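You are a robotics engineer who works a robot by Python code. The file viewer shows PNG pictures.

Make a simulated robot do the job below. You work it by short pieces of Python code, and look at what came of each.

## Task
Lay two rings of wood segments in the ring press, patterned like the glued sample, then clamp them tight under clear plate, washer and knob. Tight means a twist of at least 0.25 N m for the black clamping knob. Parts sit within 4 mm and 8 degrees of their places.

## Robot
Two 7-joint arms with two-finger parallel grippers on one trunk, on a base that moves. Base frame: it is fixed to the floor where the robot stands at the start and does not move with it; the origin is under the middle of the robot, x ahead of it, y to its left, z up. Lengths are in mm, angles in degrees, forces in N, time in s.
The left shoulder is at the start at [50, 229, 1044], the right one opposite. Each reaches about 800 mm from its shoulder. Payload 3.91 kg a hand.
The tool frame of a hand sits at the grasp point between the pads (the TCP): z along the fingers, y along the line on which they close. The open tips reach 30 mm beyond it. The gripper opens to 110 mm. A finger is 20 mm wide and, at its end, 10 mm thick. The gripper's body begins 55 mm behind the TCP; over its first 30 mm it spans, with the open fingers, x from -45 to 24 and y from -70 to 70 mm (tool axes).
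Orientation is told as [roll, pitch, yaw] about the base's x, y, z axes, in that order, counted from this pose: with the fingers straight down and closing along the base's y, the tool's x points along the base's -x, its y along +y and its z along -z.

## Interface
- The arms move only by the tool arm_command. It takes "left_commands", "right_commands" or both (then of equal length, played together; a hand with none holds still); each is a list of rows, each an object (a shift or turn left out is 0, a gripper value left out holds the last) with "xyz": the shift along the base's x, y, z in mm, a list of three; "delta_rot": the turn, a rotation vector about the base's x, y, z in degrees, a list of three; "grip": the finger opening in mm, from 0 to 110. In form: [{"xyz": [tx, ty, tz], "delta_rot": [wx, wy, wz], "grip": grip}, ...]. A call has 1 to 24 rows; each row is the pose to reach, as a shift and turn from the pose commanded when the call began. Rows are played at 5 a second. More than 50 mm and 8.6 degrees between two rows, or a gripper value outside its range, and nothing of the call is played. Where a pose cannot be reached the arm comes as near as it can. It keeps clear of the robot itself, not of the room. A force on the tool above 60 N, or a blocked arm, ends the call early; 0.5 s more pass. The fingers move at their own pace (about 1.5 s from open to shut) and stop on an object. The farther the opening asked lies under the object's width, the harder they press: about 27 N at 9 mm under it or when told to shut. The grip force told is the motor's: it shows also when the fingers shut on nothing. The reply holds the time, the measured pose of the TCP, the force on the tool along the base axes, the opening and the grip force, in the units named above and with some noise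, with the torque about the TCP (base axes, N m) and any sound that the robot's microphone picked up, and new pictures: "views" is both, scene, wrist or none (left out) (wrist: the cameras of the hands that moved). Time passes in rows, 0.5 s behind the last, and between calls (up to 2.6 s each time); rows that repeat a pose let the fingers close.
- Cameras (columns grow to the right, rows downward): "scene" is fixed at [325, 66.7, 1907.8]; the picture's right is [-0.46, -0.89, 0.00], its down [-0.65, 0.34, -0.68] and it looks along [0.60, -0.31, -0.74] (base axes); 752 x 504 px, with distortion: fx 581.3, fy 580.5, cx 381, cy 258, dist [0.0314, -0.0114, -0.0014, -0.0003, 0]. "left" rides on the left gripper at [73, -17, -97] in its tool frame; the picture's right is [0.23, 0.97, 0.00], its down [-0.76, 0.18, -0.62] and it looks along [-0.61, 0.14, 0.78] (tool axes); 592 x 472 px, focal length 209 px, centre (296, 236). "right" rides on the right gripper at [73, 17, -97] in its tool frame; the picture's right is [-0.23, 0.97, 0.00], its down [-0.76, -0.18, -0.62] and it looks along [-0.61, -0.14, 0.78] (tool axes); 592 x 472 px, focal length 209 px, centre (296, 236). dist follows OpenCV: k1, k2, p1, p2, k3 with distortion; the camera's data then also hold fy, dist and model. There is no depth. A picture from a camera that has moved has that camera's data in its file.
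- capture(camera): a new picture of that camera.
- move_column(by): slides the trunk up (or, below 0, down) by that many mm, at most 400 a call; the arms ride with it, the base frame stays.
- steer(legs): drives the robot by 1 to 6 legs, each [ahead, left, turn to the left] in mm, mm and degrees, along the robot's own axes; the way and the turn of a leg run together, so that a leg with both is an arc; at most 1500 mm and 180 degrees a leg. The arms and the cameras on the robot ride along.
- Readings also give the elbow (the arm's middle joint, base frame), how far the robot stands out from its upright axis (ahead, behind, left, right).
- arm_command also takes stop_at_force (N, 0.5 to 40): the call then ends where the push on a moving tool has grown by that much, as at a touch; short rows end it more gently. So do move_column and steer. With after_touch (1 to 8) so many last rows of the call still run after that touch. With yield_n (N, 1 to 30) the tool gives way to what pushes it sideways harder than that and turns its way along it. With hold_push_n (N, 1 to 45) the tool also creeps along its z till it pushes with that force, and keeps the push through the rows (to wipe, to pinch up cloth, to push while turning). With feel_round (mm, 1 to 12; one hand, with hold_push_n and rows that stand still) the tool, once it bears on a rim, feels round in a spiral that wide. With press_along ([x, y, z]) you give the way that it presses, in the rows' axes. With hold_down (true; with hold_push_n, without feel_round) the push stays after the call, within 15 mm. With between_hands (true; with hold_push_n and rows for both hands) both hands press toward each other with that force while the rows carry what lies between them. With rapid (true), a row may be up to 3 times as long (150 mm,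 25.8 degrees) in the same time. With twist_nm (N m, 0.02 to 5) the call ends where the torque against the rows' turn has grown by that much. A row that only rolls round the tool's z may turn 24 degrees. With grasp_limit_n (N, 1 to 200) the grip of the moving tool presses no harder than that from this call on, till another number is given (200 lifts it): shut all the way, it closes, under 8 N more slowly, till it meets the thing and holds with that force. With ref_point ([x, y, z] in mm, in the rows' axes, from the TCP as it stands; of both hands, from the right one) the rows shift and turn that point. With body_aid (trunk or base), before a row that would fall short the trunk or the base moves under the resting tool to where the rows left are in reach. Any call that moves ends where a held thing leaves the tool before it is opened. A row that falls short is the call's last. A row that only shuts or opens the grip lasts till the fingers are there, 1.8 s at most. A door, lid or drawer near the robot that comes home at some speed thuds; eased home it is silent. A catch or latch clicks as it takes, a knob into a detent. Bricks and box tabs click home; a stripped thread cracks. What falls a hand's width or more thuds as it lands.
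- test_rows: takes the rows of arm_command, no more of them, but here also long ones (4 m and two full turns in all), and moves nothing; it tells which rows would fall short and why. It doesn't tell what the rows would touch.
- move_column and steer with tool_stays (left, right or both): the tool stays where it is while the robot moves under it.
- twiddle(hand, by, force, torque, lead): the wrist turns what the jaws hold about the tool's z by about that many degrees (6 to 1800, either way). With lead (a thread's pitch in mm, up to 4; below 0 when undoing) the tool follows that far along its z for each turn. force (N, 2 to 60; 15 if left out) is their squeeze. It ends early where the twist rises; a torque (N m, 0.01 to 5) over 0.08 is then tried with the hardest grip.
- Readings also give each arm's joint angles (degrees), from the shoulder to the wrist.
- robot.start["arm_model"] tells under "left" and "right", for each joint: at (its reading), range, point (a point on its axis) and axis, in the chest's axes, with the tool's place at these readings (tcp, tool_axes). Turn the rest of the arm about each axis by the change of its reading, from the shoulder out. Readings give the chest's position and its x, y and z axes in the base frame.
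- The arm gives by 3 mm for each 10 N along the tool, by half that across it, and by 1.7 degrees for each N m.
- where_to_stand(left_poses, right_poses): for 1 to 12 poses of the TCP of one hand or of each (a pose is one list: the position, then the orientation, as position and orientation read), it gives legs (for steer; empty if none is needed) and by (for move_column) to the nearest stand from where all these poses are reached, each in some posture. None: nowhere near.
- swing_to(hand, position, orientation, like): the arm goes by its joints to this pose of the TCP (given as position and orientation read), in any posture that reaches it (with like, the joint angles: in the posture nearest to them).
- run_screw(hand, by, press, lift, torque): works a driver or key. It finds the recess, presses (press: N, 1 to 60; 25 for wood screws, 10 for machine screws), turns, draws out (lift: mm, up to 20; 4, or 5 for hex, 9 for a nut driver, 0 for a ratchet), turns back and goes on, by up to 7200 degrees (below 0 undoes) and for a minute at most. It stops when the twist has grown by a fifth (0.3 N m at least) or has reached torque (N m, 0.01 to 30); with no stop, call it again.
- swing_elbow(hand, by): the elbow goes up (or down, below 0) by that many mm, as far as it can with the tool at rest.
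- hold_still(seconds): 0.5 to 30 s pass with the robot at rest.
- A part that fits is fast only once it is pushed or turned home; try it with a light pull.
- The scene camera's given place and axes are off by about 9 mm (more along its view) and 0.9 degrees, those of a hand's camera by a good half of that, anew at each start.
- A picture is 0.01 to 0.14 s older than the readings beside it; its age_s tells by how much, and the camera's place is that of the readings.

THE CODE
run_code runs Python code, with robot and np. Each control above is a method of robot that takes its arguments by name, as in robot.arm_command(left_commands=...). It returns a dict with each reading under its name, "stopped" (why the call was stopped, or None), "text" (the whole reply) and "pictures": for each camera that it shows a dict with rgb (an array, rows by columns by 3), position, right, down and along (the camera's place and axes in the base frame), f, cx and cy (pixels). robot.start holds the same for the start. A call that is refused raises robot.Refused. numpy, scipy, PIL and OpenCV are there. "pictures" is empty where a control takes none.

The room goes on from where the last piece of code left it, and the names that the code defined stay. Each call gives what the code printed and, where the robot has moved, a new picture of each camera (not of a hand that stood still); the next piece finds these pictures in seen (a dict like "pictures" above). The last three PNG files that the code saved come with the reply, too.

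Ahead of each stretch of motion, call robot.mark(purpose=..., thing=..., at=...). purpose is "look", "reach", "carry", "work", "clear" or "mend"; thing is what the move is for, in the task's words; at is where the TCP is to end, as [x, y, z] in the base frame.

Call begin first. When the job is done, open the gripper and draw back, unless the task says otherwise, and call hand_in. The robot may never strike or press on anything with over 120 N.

Request:
begin()

```text
The code runs in /workdir/runs/start0.
t: 0.0
left_position: [415.4, 15.0, 1244.9]
left_orientation: [0.0, 0.0, 0.1]
left_ft_force: [0.0, 0.0, 0.0]
left_torque: [0.03, -0.02, 0.01]
left_opening: 110.0
left_gripper_force: 0.0
left_joint angles: [144.5, -0.3, -108.6, 46.3, 142.6, -115.2, 49.6]
left_elbow: [235.9, 207.6, 1293.4]
right_position: [379.3, -265.1, 1175.6]
right_orientation: [0.0, 0.0, 0.0]
right_ft_force: [0.2, 0.1, -0.4]
right_torque: [0.0, -0.01, 0.03]
right_opening: 110.4
right_gripper_force: 0.0
right_joint angles: [146.3, 47.3, -107.3, 89.4, -51.8, 115.2, -135.0]
right_elbow: [179.9, -440.7, 1229.0]
trunk travel left (down, up): [-264.0, 239.0]
robot x, y, heading: [-1.4, 0.7, -0.2]
stands out: [464.0, 295.0, 295.0, 513.0]
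chest position: [0.7, 1.1, 1045.2]
chest axes: [[1.0, 0.0, 0.0], [0.0, 1.0, 0.0], [0.0, 0.0, 1.0]]
at 0 s; pictures: scene, right, left
```

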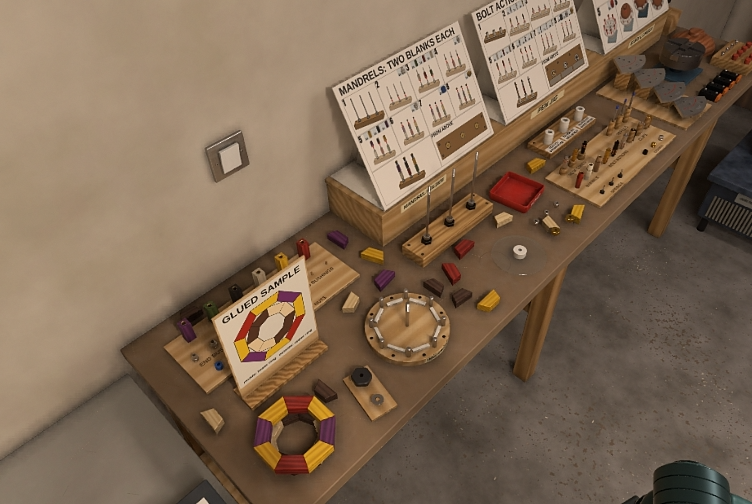

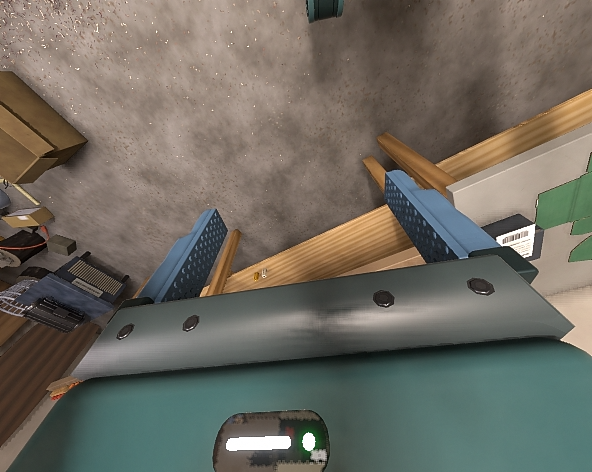

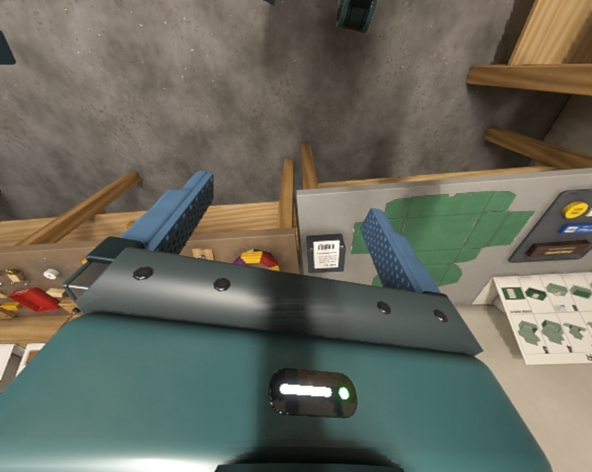

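```python
from PIL import Image
import cv2, json
s=robot.start
print(s.keys())
for k,v in s['pictures'].items():
    print(k,{a:(b if a!='rgb' else b.shape) for a,b in v.items()})
print(s['arm_model'])
sc=s['pictures']['scene']['rgb']
def crop(img,x0,y0,x1,y1,z,name):
    im=Image.fromarray(img[y0:y1,x0:x1]).resize(((x1-x0)*z,(y1-y0)*z),Image.LANCZOS); im.save(name)
crop(sc,180,230,460,500,4,'a.png')
crop(sc,310,150,620,390,4,'b.png')
```

```text
dict_keys(['stopped', 'text', 't', 'left_position', 'left_orientation', 'left_ft_force', 'left_torque', 'left_opening', 'left_gripper_force', 'left_joint angles', 'left_elbow', 'right_position', 'right_orientation', 'right_ft_force', 'right_torque', 'right_opening', 'right_gripper_force', 'right_joint angles', 'right_elbow', 'trunk travel left (down, up)', 'robot x, y, heading', 'stands out', 'chest position', 'chest axes', 'pictures', 'arm_model'])
scene {'position': array([ 325. ,   66.7, 1907.8]), 'right': array([-0.4636, -0.8861,  0.    ]), 'down': array([-0.6535,  0.3419, -0.6753]), 'along': array([ 0.5983, -0.313 , -0.7376]), 'f': 581.3, 'cx': 381.0, 'cy': 258.0, 'fy': 580.5, 'dist': array([ 0.0314, -0.0114, -0.0014, -0.0003,  0.    ]), 'model': 'radial', 'age_s': 0.111, 'rgb': (504, 752, 3)}
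right {'position': array([ 307.3, -251. , 1274. ]), 'right': array([ 2.275e-01,  9.738e-01, -8.000e-04]), 'down': array([ 0.7608, -0.1772,  0.6244]), 'along': array([ 0.6079, -0.1426, -0.7811]), 'f': 209.1, 'cx': 296.0, 'cy': 236.0, 'age_s': 0.116, 'rgb': (472, 592, 3)}
left {'position': array([ 343.3,   -3.1, 1342. ]), 'right': array([-0.2298,  0.9732, -0.0017]), 'down': array([0.7611, 0.1809, 0.6229]), 'along': array([ 0.6066,  0.1418, -0.7823]), 'f': 209.1, 'cx': 296.0, 'cy': 236.0, 'age_s': 0.112, 'rgb': (472, 592, 3)}
{'left': {'at': [144.48, -0.28, -108.6, 46.26, 142.59, -115.17, 49.61], 'range': [[-66.0, 170.0], [-23.0, 147.0], [-147.0, 147.0], [2.0, 144.0], [-164.0, 164.0], [-115.0, 115.0], [-172.0, 172.0]], 'point': [[50.0, 164.6, 0.0], [50.0, 229.0, 0.0], [104.0, 228.6, 75.7], [235.2, 208.6, 248.5], [296.5, 155.5, 303.8], [416.3, 15.2, 390.8], [416.3, 15.1, 335.8]], 'axis': [[0.0, -1.0, 0.0], [-0.8139, 0.0, 0.581], [-0.581, 0.0048, -0.8139], [0.7723, 0.319, -0.5494], [-0.5874, 0.688, -0.4262], [-0.7605, -0.6493, -0.0002], [-0.0008, 0.0007, 1.0]], 'slides': [False, False, False, False, False, False, False], 'tcp': [416.4, 15.1, 200.8], 'tool_axes': [[-1.0, -0.0018, -0.0008], [-0.0018, 1.0, -0.0007], [0.0008, -0.0007, -1.0]]}, 'right': {'at': [146.31, 47.28, -107.25, 89.35, -51.78, 115.16, -135.03], 'range': [[-66.0, 170.0], [-23.0, 147.0], [-147.0, 147.0], [2.0, 144.0], [-164.0, 164.0], [-115.0, 115.0], [-172.0, 172.0]], 'point': [[50.0, -164.6, 0.0], [50.0, -229.0, 0.0], [85.0, -297.3, 52.5], [179.4, -443.8, 183.4], [248.2, -397.2, 235.4], [378.8, -266.8, 322.3], [378.8, -266.7, 267.3]], 'axis': [[0.0, -1.0, 0.0], [0.8321, 0.0, -0.5547], [0.3763, -0.7346, 0.5645], [-0.6738, 0.2012, 0.711], [0.6402, 0.6395, 0.4256], [-0.7068, 0.7074, 0.0001], [0.0003, 0.0004, -1.0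]], 'slides': [False, False, False, False, False, False, False], 'tcp': [378.9, -266.7, 132.3], 'tool_axes': [[-1.0, -0.0002, -0.0003], [-0.0002, 1.0, 0.0004], [0.0003, 0.0004, -1.0]]}}
at 0 s; pictures: a.png, b.png
```

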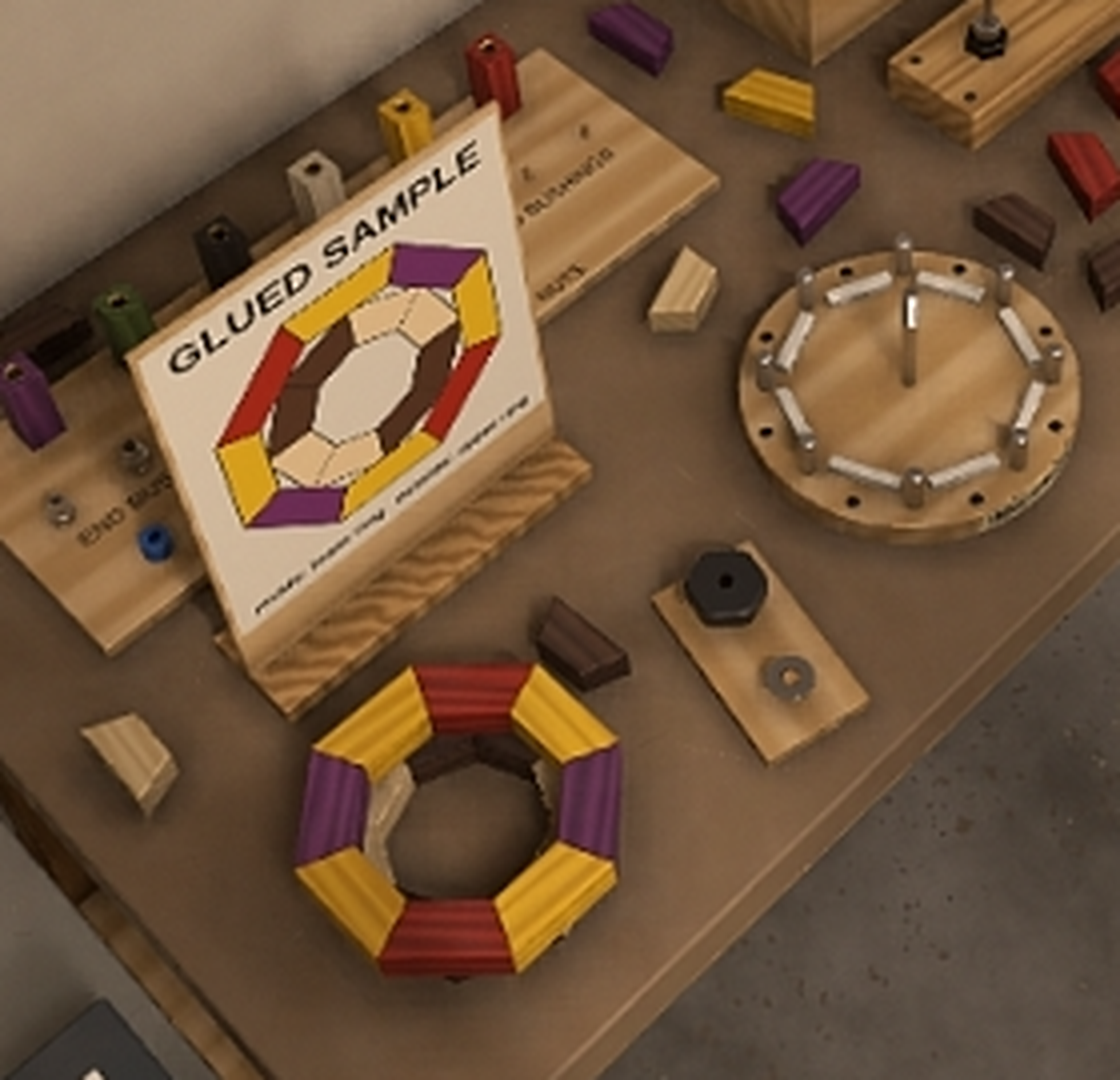

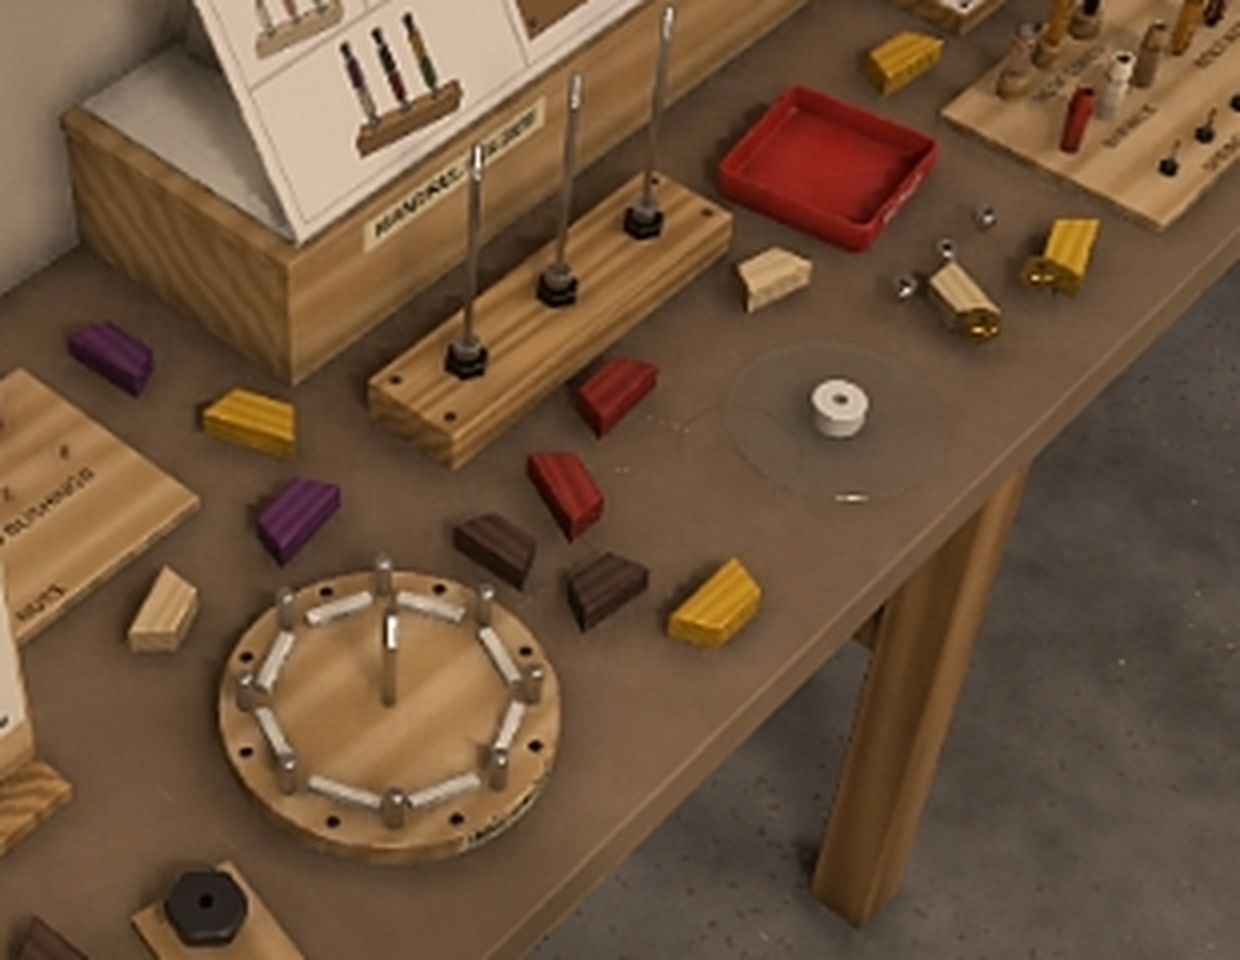

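```python
def avg(cam,n=8):
    ps=[robot.capture(camera=cam) for _ in range(n)]
    p=dict(ps[0]['pictures'][cam]); 
    p['rgb']=np.mean([q['pictures'][cam]['rgb'].astype(float) for q in ps],0).round().astype(np.uint8)
    return p
S0=avg('scene',10); L0=avg('left',4); R0=avg('right',4)
def gam(img,g=0.7): return (255*(img/255.)**g).astype(np.uint8)
crop(gam(S0['rgb']),150,240,330,400,7,'a.png')
crop(gam(S0['rgb']),350,270,470,380,10,'b.png')
crop(gam(S0['rgb']),470,140,620,290,8,'c.png')
print(S0['position'])
```

```text
[ 325.    66.7 1907.8]
at 0 s; pictures: a.png, b.png, c.png
```

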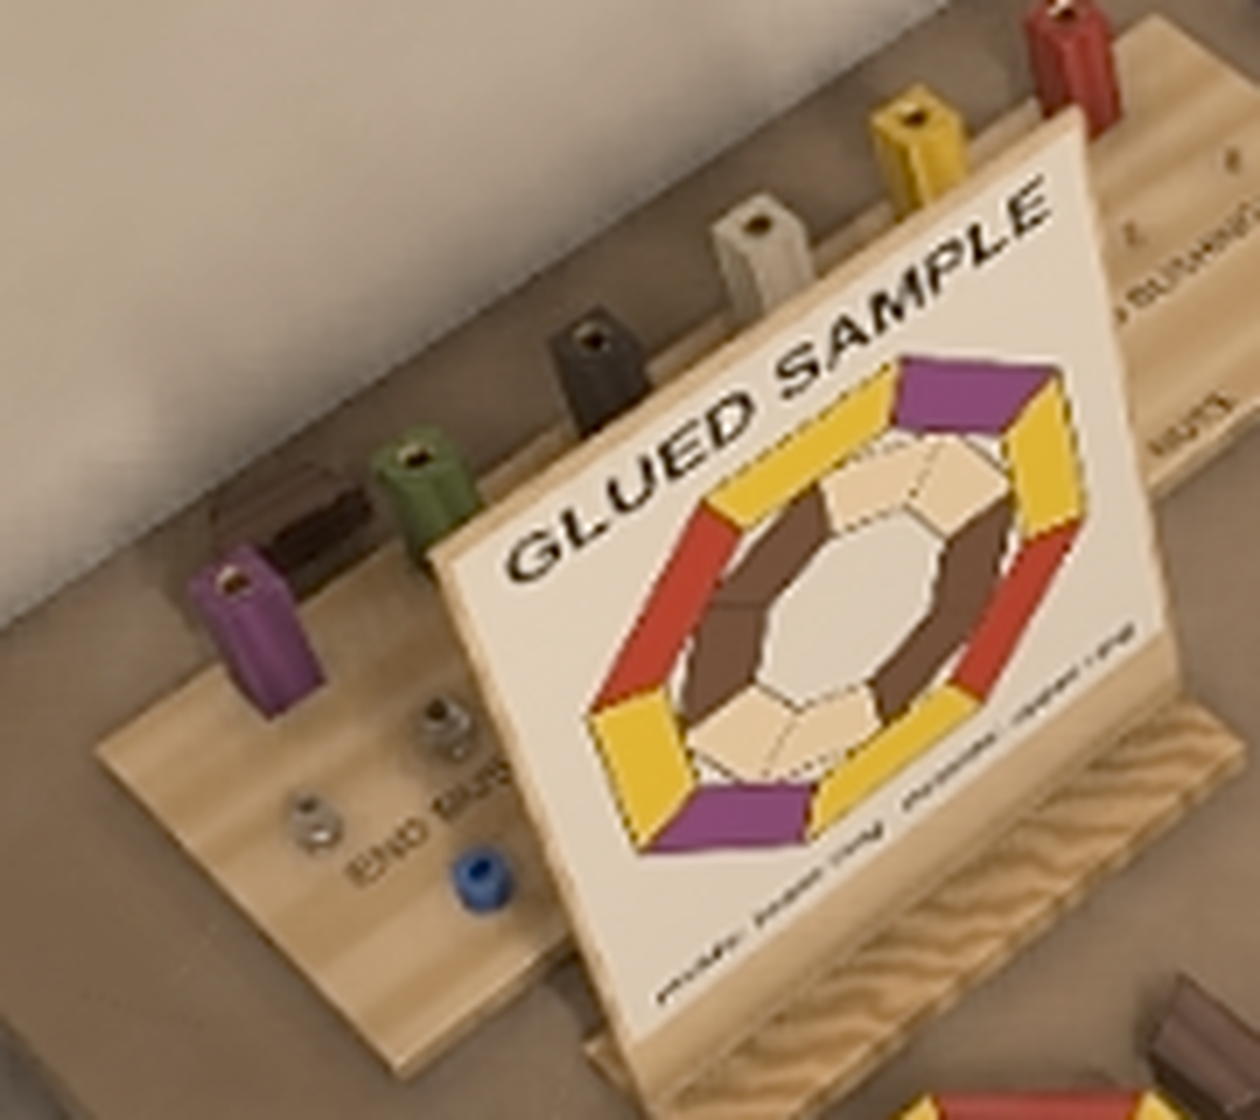

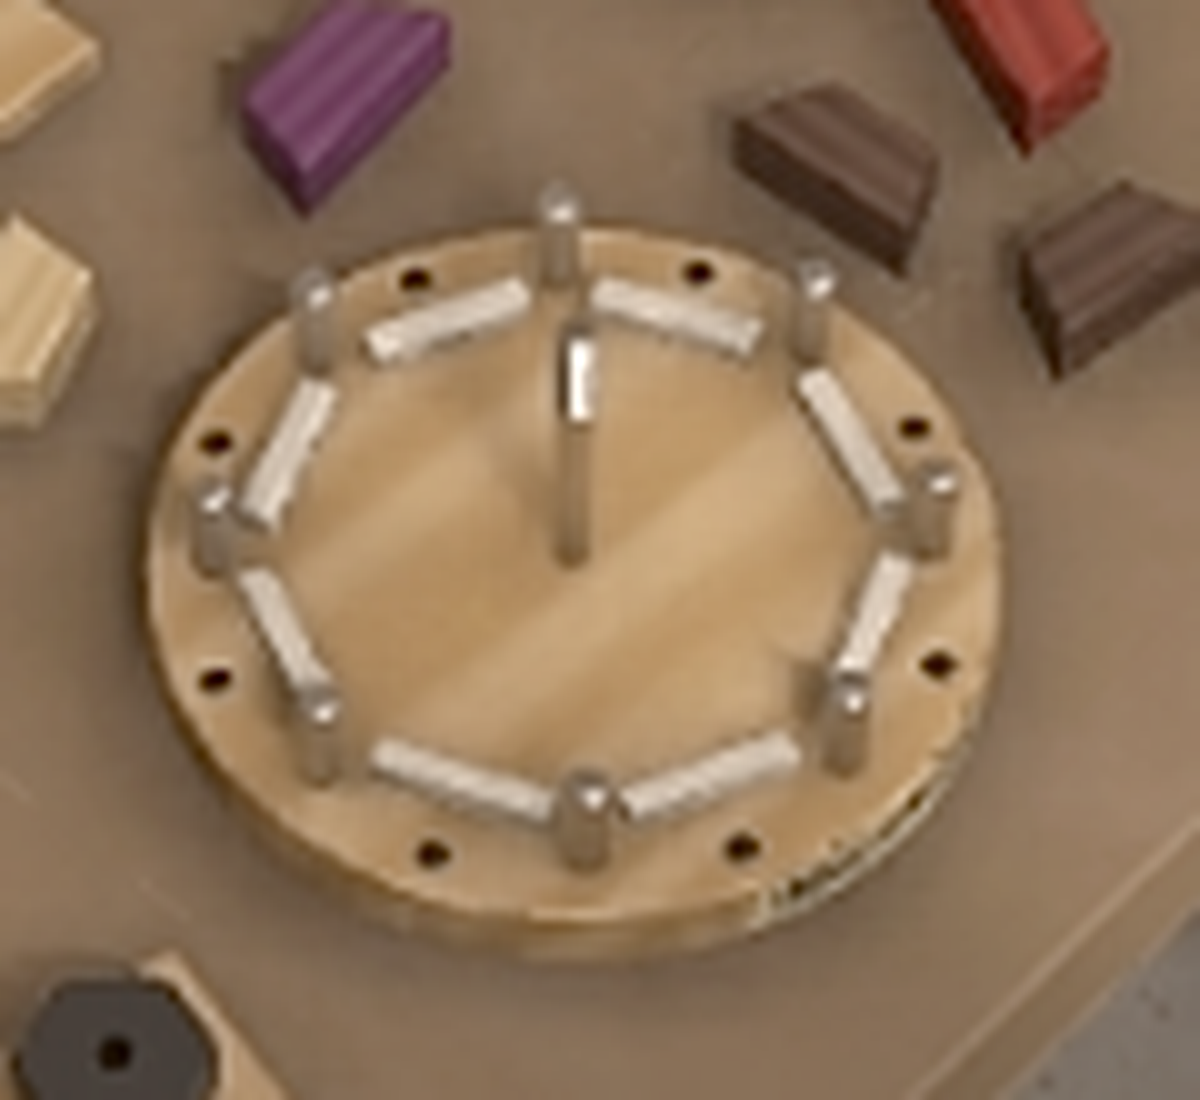

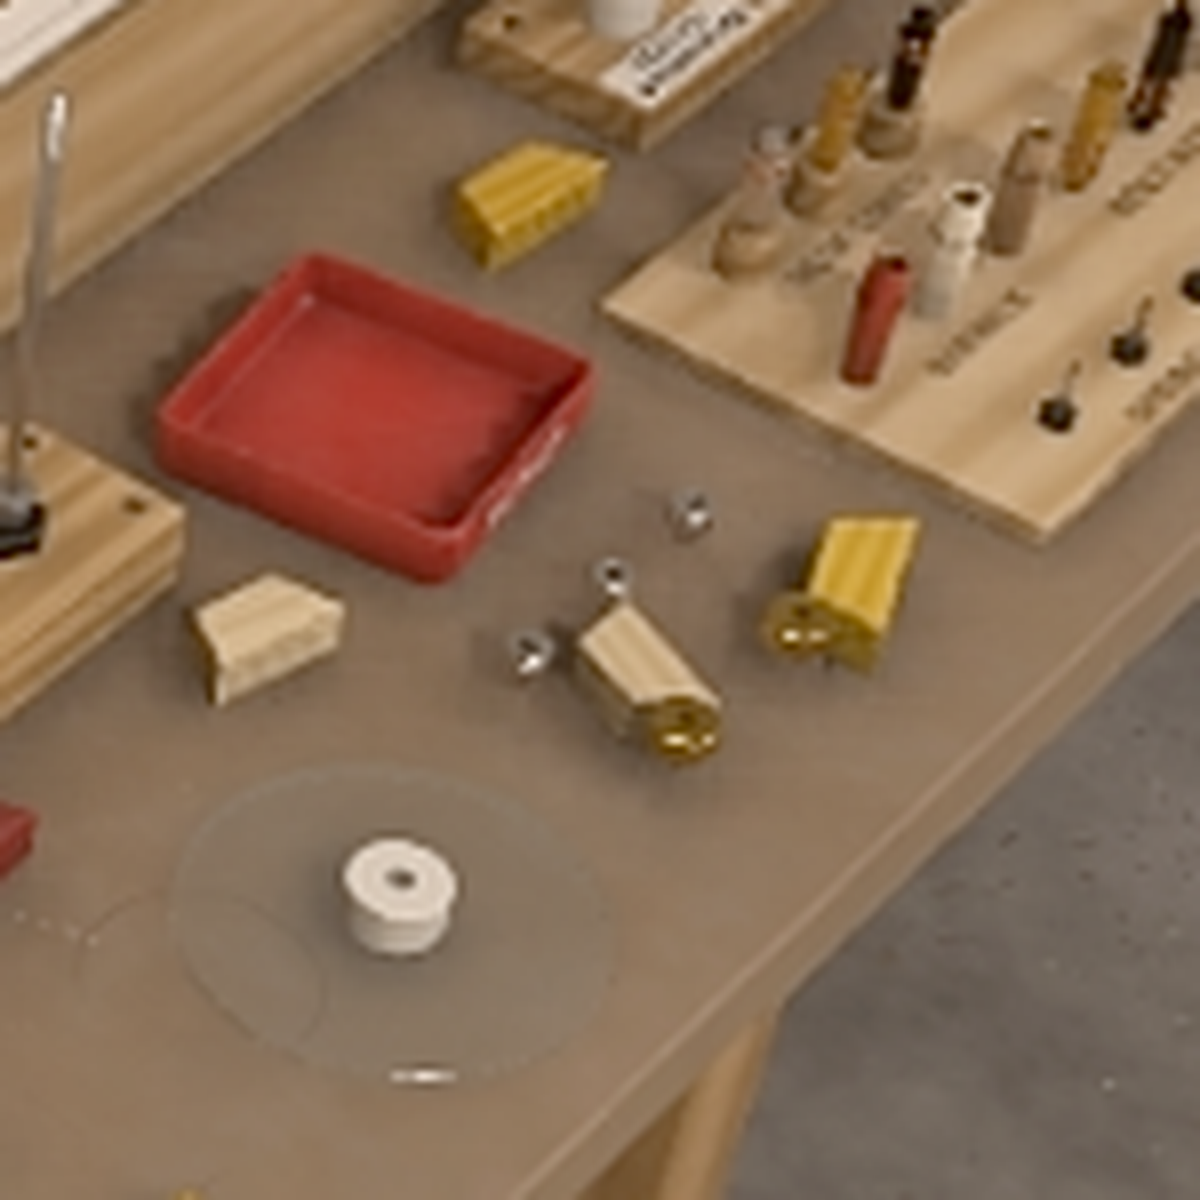

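```python
from scipy.spatial.transform import Rotation as Rot
from scipy.optimize import least_squares
def ray(P,u,v):
    fx=P['f']; fy=P.get('fy',fx)
    if 'dist' in P and P['dist'] is not None:
        K=np.array([[fx,0,P['cx']],[0,fy,P['cy']],[0,0,1]])
        x,y=cv2.undistortPoints(np.array([[[u,v]]],float),K,np.array(P['dist'],float))[0,0]
    else: x,y=(u-P['cx'])/fx,(v-P['cy'])/fy
    d=np.array(P['along'])+x*np.array(P['right'])+y*np.array(P['down'])
    return np.array(P['position'],float),d/np.linalg.norm(d)
def proj(P,X):
    X=np.atleast_2d(np.array(X,float))-P['position']
    z=X@P['along']; x=X@P['right']/z; y=X@P['down']/z
    if 'dist' in P and P['dist'] is not None:
        k1,k2,p1,p2,k3=P['dist']; r2=x*x+y*y; s=1+k1*r2+k2*r2**2+k3*r2**3
        x,y=x*s+2*p1*x*y+p2*(r2+2*x*x), y*s+p1*(r2+2*y*y)+2*p2*x*y
    return np.c_[P['cx']+P['f']*x,P['cy']+P.get('fy',P['f'])*y]
def onz(P,u,v,z):
    o,d=ray(P,u,v); return o+d*(z-o[2])/d[2]
def tri(obs):
    A=np.zeros((3,3));b=np.zeros(3)
    for P,u,v in obs:
        o,d=ray(P,u,v); M=np.eye(3)-np.outer(d,d); A+=M;b+=M@o
    X=np.linalg.solve(A,b)
    return X,[ (proj(P,X)[0]-[u,v]).round(1) for P,u,v in obs]
crop(gam(L0['rgb']),0,190,180,340,7,'a.png')
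crop(gam(L0['rgb']),170,180,350,300,7,'b.png')
crop(gam(R0['rgb']),190,200,370,310,7,'c.png')
```

```text
at 0 s; pictures: a.png, b.png, c.png
```

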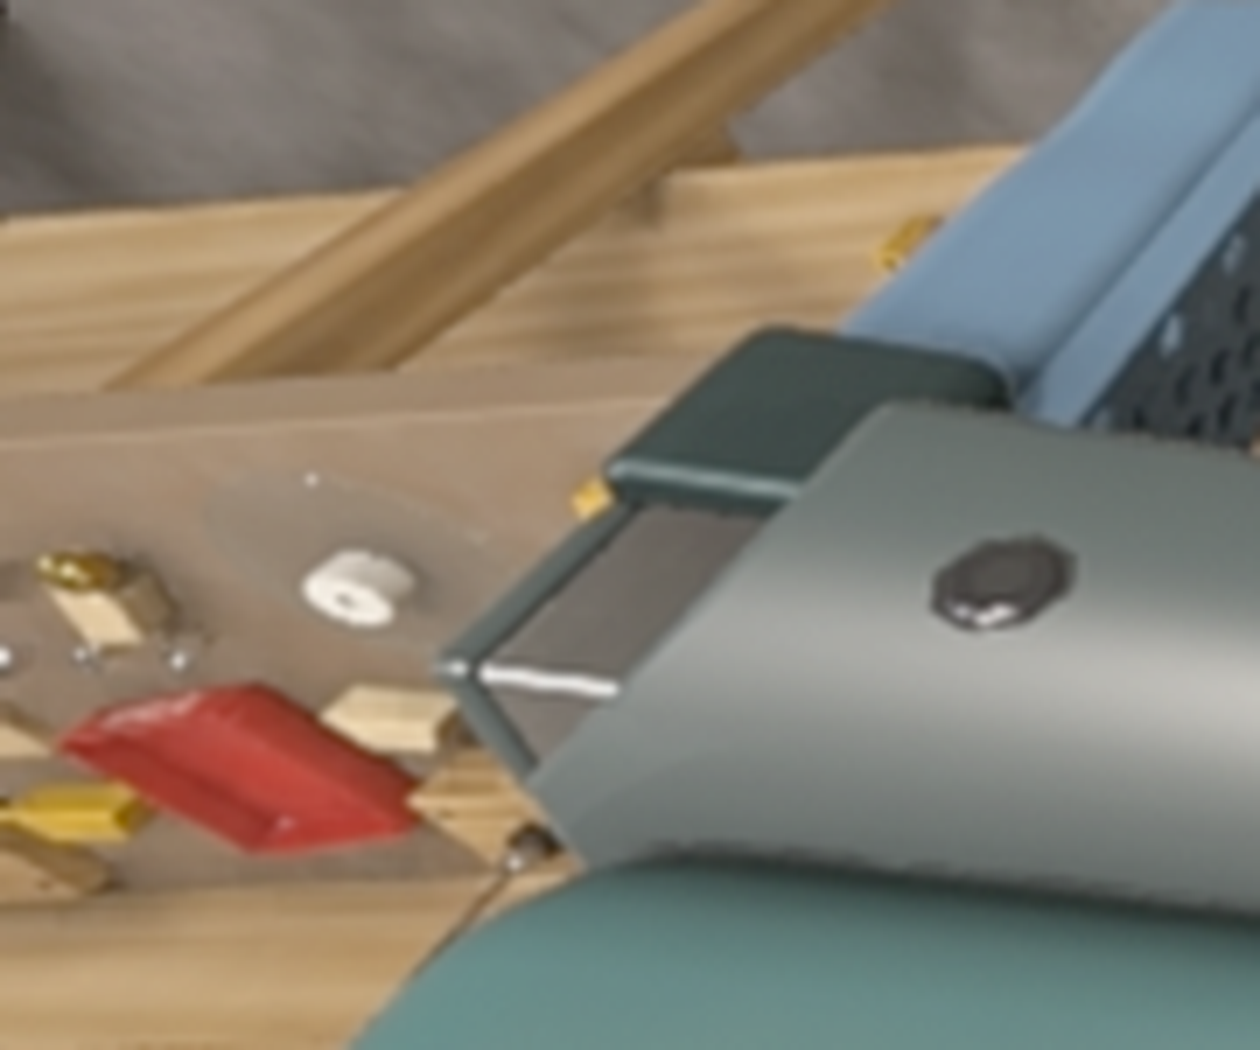

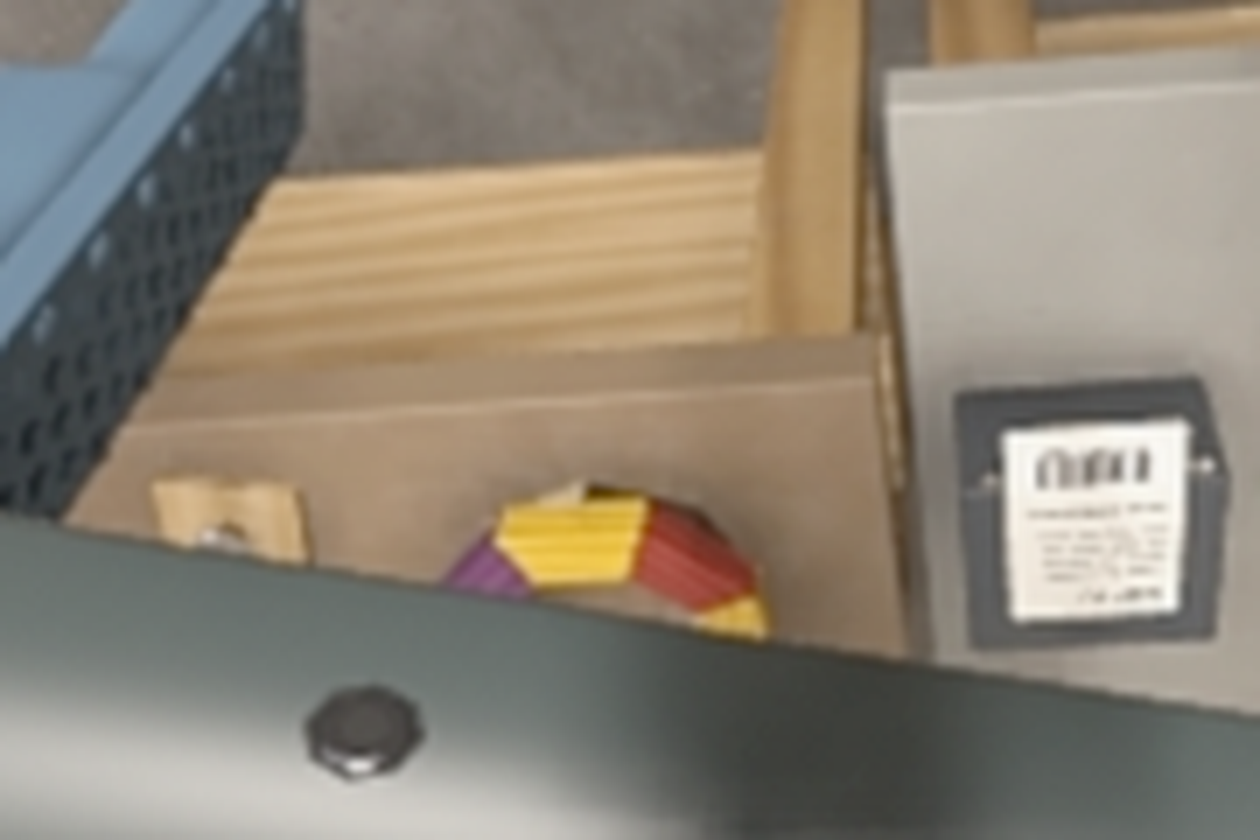

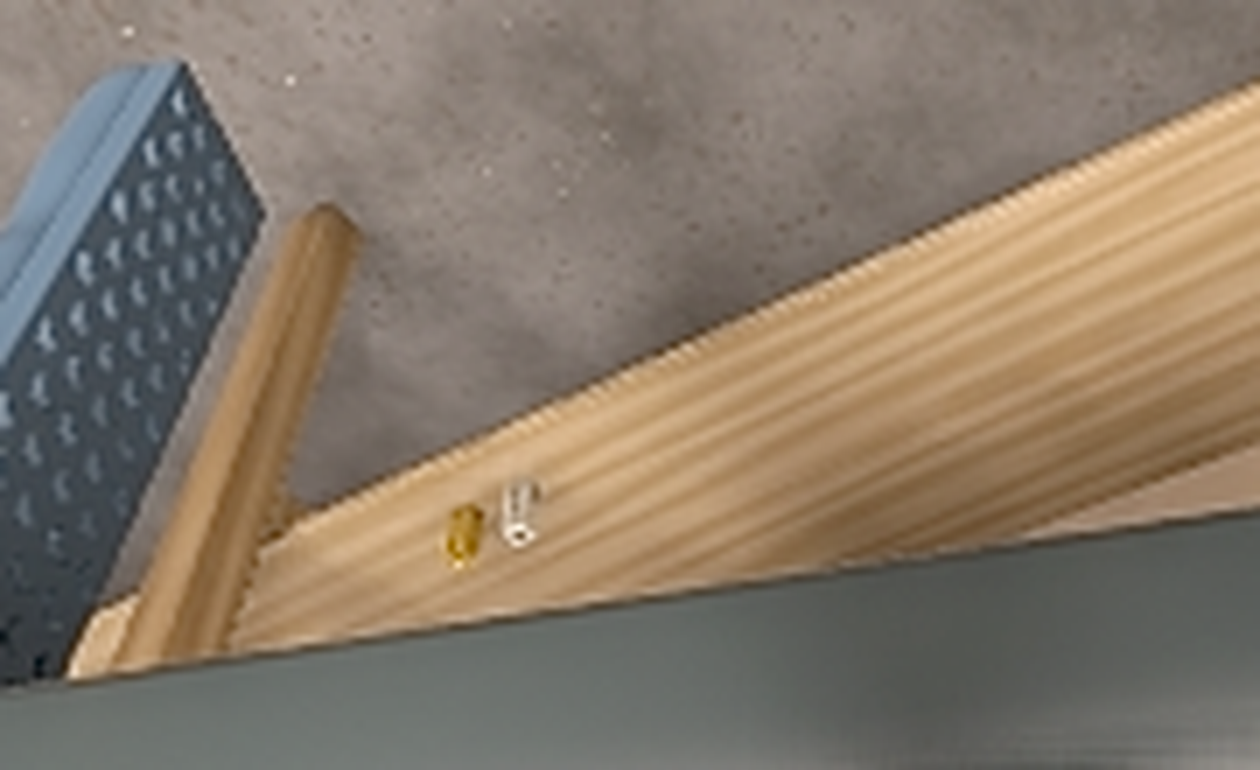

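```python
print(tri([(S0,520.1,249.75),(L0,49.7,275.7)]))
# sample top corners: yellow near (scene: yellow lower right)
print(tri([(S0,180+615/4,230+865/4),(L0,170+492/7,180+540/7)]))
print(tri([(S0,180+516/4,230+957/4),(L0,170+645/7,180+530/7)]))
print(tri([(S0,180+868/4,230+700/4),(L0,170+155/7,180+490/7)]))
print(tri([(S0,180+770/4,230+758/4),(L0,170+297/7,180+490/7)]))
print(tri([(S0,470+440/8,140+535/8),(L0,250/7,190+700/7)]))
```

```text
(array([1016.49631717, -655.97768901,  902.71101638]), [array([-4.3, -0.3]), array([-4. , -1.4])])
(array([749.92511964, -60.63364777, 949.97568075]), [array([-1.8,  1. ]), array([-1.3, -0.1])])
(array([731.61539   ,  -6.59194426, 950.71121388]), [array([-2.2,  1.7]), array([-1.7,  0.1])])
(array([ 784.28494057, -199.26329645,  918.3022585 ]), [array([-3.8,  1. ]), array([-2.9, -0.7])])
(array([ 783.82452419, -148.28784219,  906.86441398]), [array([-3.5,  1.3]), array([-2.6, -0.5])])
(array([1150.57892683, -775.73160448,  880.24129496]), [array([-4.2, -0.2]), array([-3.9, -1.3])])
at 0 s; pictures: none, as the robot has not moved
```

```python
def topview(P,z,x0,x1,y0,y1,s,name=None,grid=100,g=0.7):
    # picture: up = +x, left = +y
    xs=np.arange(x1,x0,-1/s); ys=np.arange(y1,y0,-1/s)
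    XX,YY=np.meshgrid(xs,ys,indexing='ij')
    uv=proj(P,np.c_[XX.ravel(),YY.ravel(),np.full(XX.size,z)])
    mu=(uv[:,0]-0.5).reshape(XX.shape).astype(np.float32); mv=(uv[:,1]-0.5).reshape(XX.shape).astype(np.float32)
    im=cv2.remap(gam(P['rgb'],g),mu,mv,cv2.INTER_CUBIC)
    if grid:
        for x in np.arange(np.ceil(x0/grid)*grid,x1,grid):
            r=int(round((x1-x)*s)); cv2.line(im,(0,r),(12,r),(0,255,255),1); cv2.putText(im,str(int(x)),(14,r+4),0,0.45,(0,255,255),1)
            for y in np.arange(np.ceil(y0/grid)*grid,y1,grid):
                c=int(round((y1-y)*s)); cv2.drawMarker(im,(c,r),(0,255,255),cv2.MARKER_CROSS,6,1)
        for y in np.arange(np.ceil(y0/grid)*grid,y1,grid):
            c=int(round((y1-y)*s)); cv2.putText(im,str(int(y)),(c-15,14),0,0.45,(0,255,255),1)
    if name: Image.fromarray(im).save(name)
    return im
topview(S0,895,600,1450,-1150,250,1.1,'a.png');
```

```text
at 0 s; pictures: a.png
```

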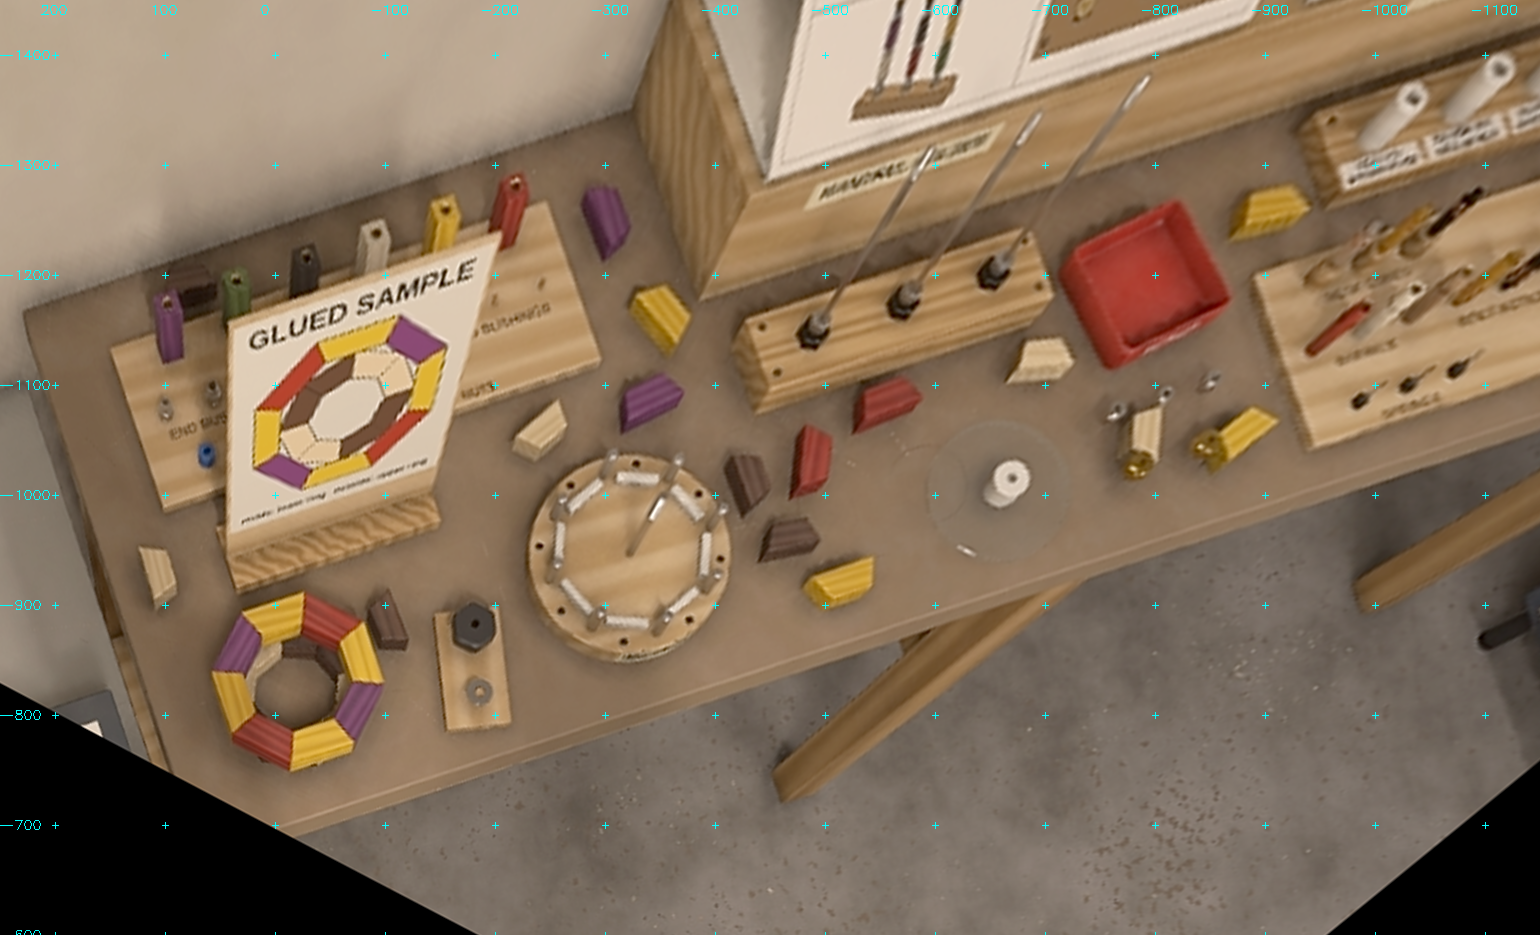

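```python
e1=onz(S0,324,502,895); e2=onz(S0,717,108,895); print(e1,e2)
d=(e2-e1)[:2]; d/=np.linalg.norm(d); TH=np.degrees(np.arctan2(d[1],d[0]))+90; print('bench heading',TH)
O=np.array([945,-322.]); 
def toB(X):
    c,s_=np.cos(np.radians(TH)),np.sin(np.radians(TH)); X=np.array(X,float); q=X[:2]-O
    return np.r_[c*q[0]+s_*q[1],-s_*q[0]+c*q[1],X[2:]]
def frB(b):
    c,s_=np.cos(np.radians(TH)),np.sin(np.radians(TH))
    return np.r_[O[0]+c*b[0]-s_*b[1],O[1]+s_*b[0]+c*b[1],b[2:]]
np.set_printoptions(precision=1,suppress=True,linewidth=160)
print('edge',toB(e1),toB(e2))
print('wall',toB(onz(S0,122,350,895)),toB(onz(S0,328,211,895)))
print('leg foot scene',toB(onz(S0,526,381,0)),toB(onz(S0,513,373,0)),toB(onz(S0,660,236,0)))
print('leg foot R',toB(onz(R0,236,229,0)),toB(onz(R0,383,132,0)),toB(onz(R0,366,158,0)))
print('leg foot L',toB(onz(L0,136,173,0)),toB(onz(L0,289,159,0)),toB(onz(L0,306,145,0)))
for z in (100,150,200,250,300,350):
    print(z,'shelf L',toB(onz(L0,0,221,z)),toB(onz(L0,278,201,z)),' R',toB(onz(R0,228,278,z)),toB(onz(R0,370,211,z)))
print('wheel',onz(L0,357,28,80),onz(R0,325,20,80))
print(tri([(L0,357,28),(R0,325,20)]))
print('robot',toB([0,0]))
crop(gam(L0['rgb']),230,0,450,110,5,'a.png')
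crop(gam(R0['rgb']),230,0,450,110,5,'b.png')
```

```text
[692.10616936 -16.03000429 895.        ] [ 1220.4626504  -1558.03996913   895.        ]
bench heading 18.91358367948392
edge [-140.1  371.4  895. ] [ -140.1 -1258.6   895. ]
wall [386.3 447.6 895. ] [ 387.3 -129.3  895. ]
leg foot scene [ -77.9 -618.8    0. ] [ -23.3 -614.     0. ] [  -92.8 -1676.      0. ]
leg foot R [ -17.2 -618.     0. ] [-89.9 538.4   0. ] [ -3.1 407.4   0. ]
leg foot L [ -36.1 -613.2    0. ] [-28.3 406.6   0. ] [-102.   519.6    0. ]
100 shelf L [  174.5 -1711.1   100. ] [208.2 306.9 100. ]  R [ 296.1 -963.4  100. ] [294.1 297.9 100. ]
150 shelf L [  148.7 -1622.2   150. ] [181.  314.5 150. ]  R [ 258.8 -910.7  150. ] [256.9 296.9 150. ]
200 shelf L [  123.  -1533.3   200. ] [153.9 322.2 200. ]  R [ 221.4 -858.   200. ] [219.6 295.8 200. ]
250 shelf L [   97.2 -1444.4   250. ] [126.8 329.8 250. ]  R [ 184.1 -805.3  250. ] [182.4 294.8 250. ]
300 shelf L [   71.4 -1355.5   300. ] [ 99.6 337.4 300. ]  R [ 146.8 -752.6  300. ] [145.1 293.8 300. ]
350 shelf L [   45.6 -1266.7   350. ] [ 72.5 345.1 350. ]  R [ 109.5 -699.9  350. ] [107.9 292.8 350. ]
wheel [147.5 218.1  80. ] [ 184.7 -104.1   80. ]
(array([ 607. , -453.1, 3500.1]), [array([ 5. , 15.8]), array([-11.1, -10.3])])
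robot [-789.6  610.9]
at 0 s; pictures: a.png, b.png
```

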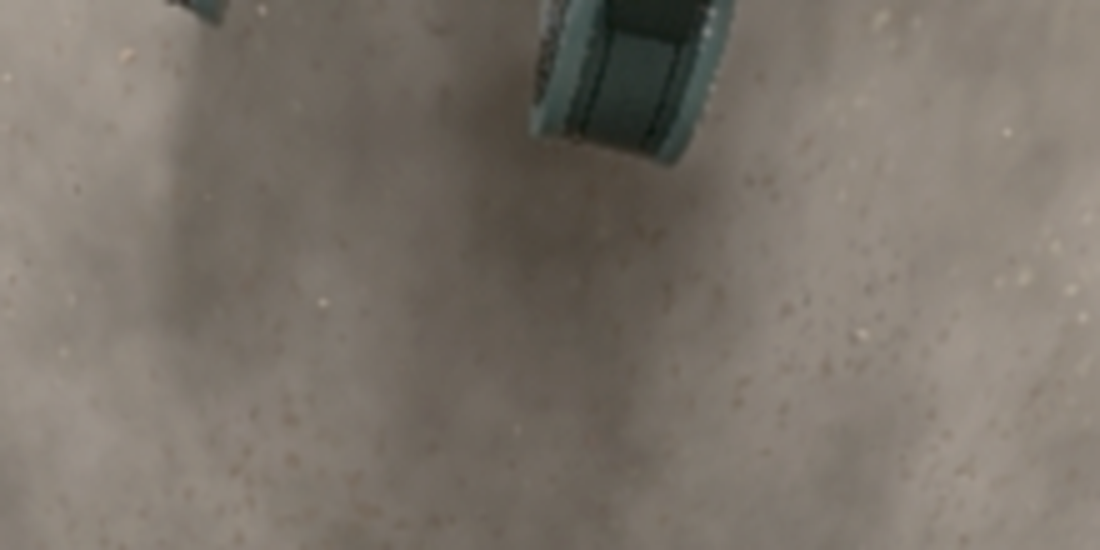

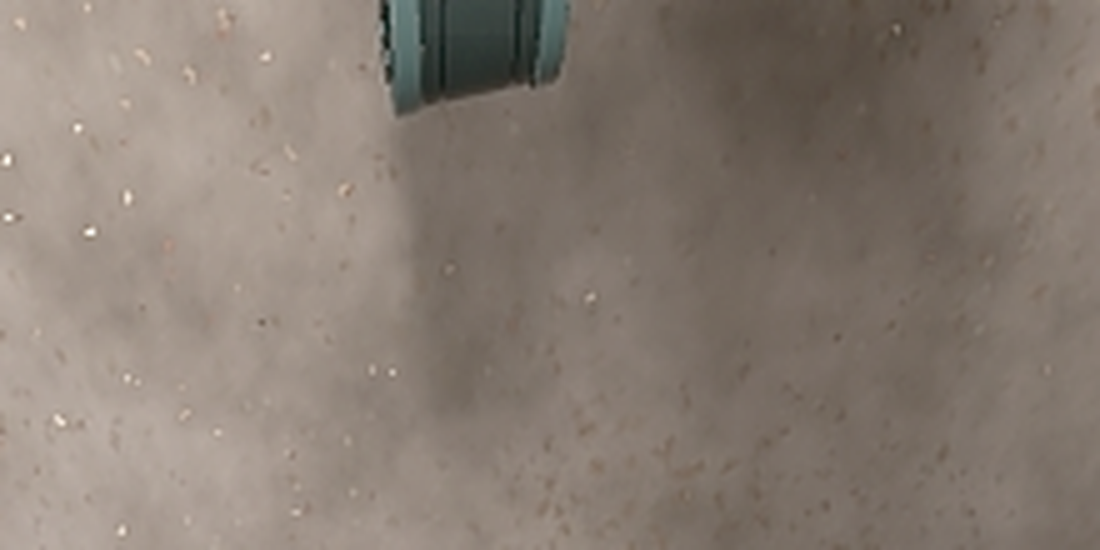

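```python
TH=18.2
ZT=895
def onv(P,u,v,vb):
    o,d=ray(P,u,v); ob=toB(o); db=toB(o+d)-ob; return ob+db*(vb-ob[1])/db[1]
def onu(P,u,v,ub):
    o,d=ray(P,u,v); ob=toB(o); db=toB(o+d)-ob; return ob+db*(ub-ob[0])/db[0]
for nm,b,t in [('cardL',(242.5,398),(212,319)),('cardR',(319,340),(304,256))]:
    B=toB(onz(S0,*b,ZT+15)); print(nm,B,onv(S0,*t,B[1]))
for nm,b,t,z in [('rod',(407,326),(408,303),ZT+15),('mandrel',(426.5,241),(429,186),ZT+25),('blank',(189,340),(183.5,323),ZT+8),('box',(384,246),(383,215),ZT)]:
    B=toB(onz(S0,*b,z)); print(nm,B,onu(S0,*t,B[0]),onv(S0,*t,B[1]))
def topB(P,z,u0,u1,v0,v1,s,name=None,grid=50,g=0.7,raw=False):
    us=np.arange(u1,u0,-1/s); vs=np.arange(v1,v0,-1/s)
    UU,VV=np.meshgrid(us,vs,indexing='ij'); c,s_=np.cos(np.radians(TH)),np.sin(np.radians(TH))
    uv=proj(P,np.c_[O[0]+c*UU.ravel()-s_*VV.ravel(),O[1]+s_*UU.ravel()+c*VV.ravel(),np.full(UU.size,z)])
    mu=(uv[:,0]-0.5).reshape(UU.shape).astype(np.float32); mv=(uv[:,1]-0.5).reshape(UU.shape).astype(np.float32)
    im=cv2.remap(gam(P['rgb'],g),mu,mv,cv2.INTER_CUBIC)
    if grid:
        for x in np.arange(np.ceil(u0/grid)*grid,u1,grid):
            r=int(round((u1-x)*s)); cv2.putText(im,str(int(x)),(2,r+4),0,0.45,(0,255,255),1)
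            for y in np.arange(np.ceil(v0/grid)*grid,v1,grid):
                cv2.drawMarker(im,(int(round((v1-y)*s)),r),(0,255,255),cv2.MARKER_CROSS,6,1)
        for y in np.arange(np.ceil(v0/grid)*grid,v1,grid):
            cv2.putText(im,str(int(y)),(int(round((v1-y)*s))-15,14),0,0.45,(0,255,255),1)
    if name: Image.fromarray(im).save(name)
    return im
topB(S0,ZT+20,-170,430,-150,480,2.2,'a.png');topB(S0,ZT+20,-170,330,-720,-80,2.2,'b.png');
```

```text
cardL [105.8 350.7 910. ] [ 117.   350.7 1151.1]
cardR [100.8 161.3 910. ] [ 111.   161.3 1157.9]
rod [ -5.4   8.9 910. ] [ -5.4   9.8 989.1] [ -4.6   8.9 987.6]
mandrel [ 123.5 -199.8  920. ] [ 123.5 -192.5 1094.3] [ 129.2 -199.8 1086.5]
blank [297.6 345.3 903. ] [297.6 342.2 959.3] [286.7 345.3 972.8]
box [ 200.8 -135.1  895. ] [ 200.8 -131.3  999.9] [ 204.5 -135.1  994.9]
at 0 s; pictures: a.png, b.png
```

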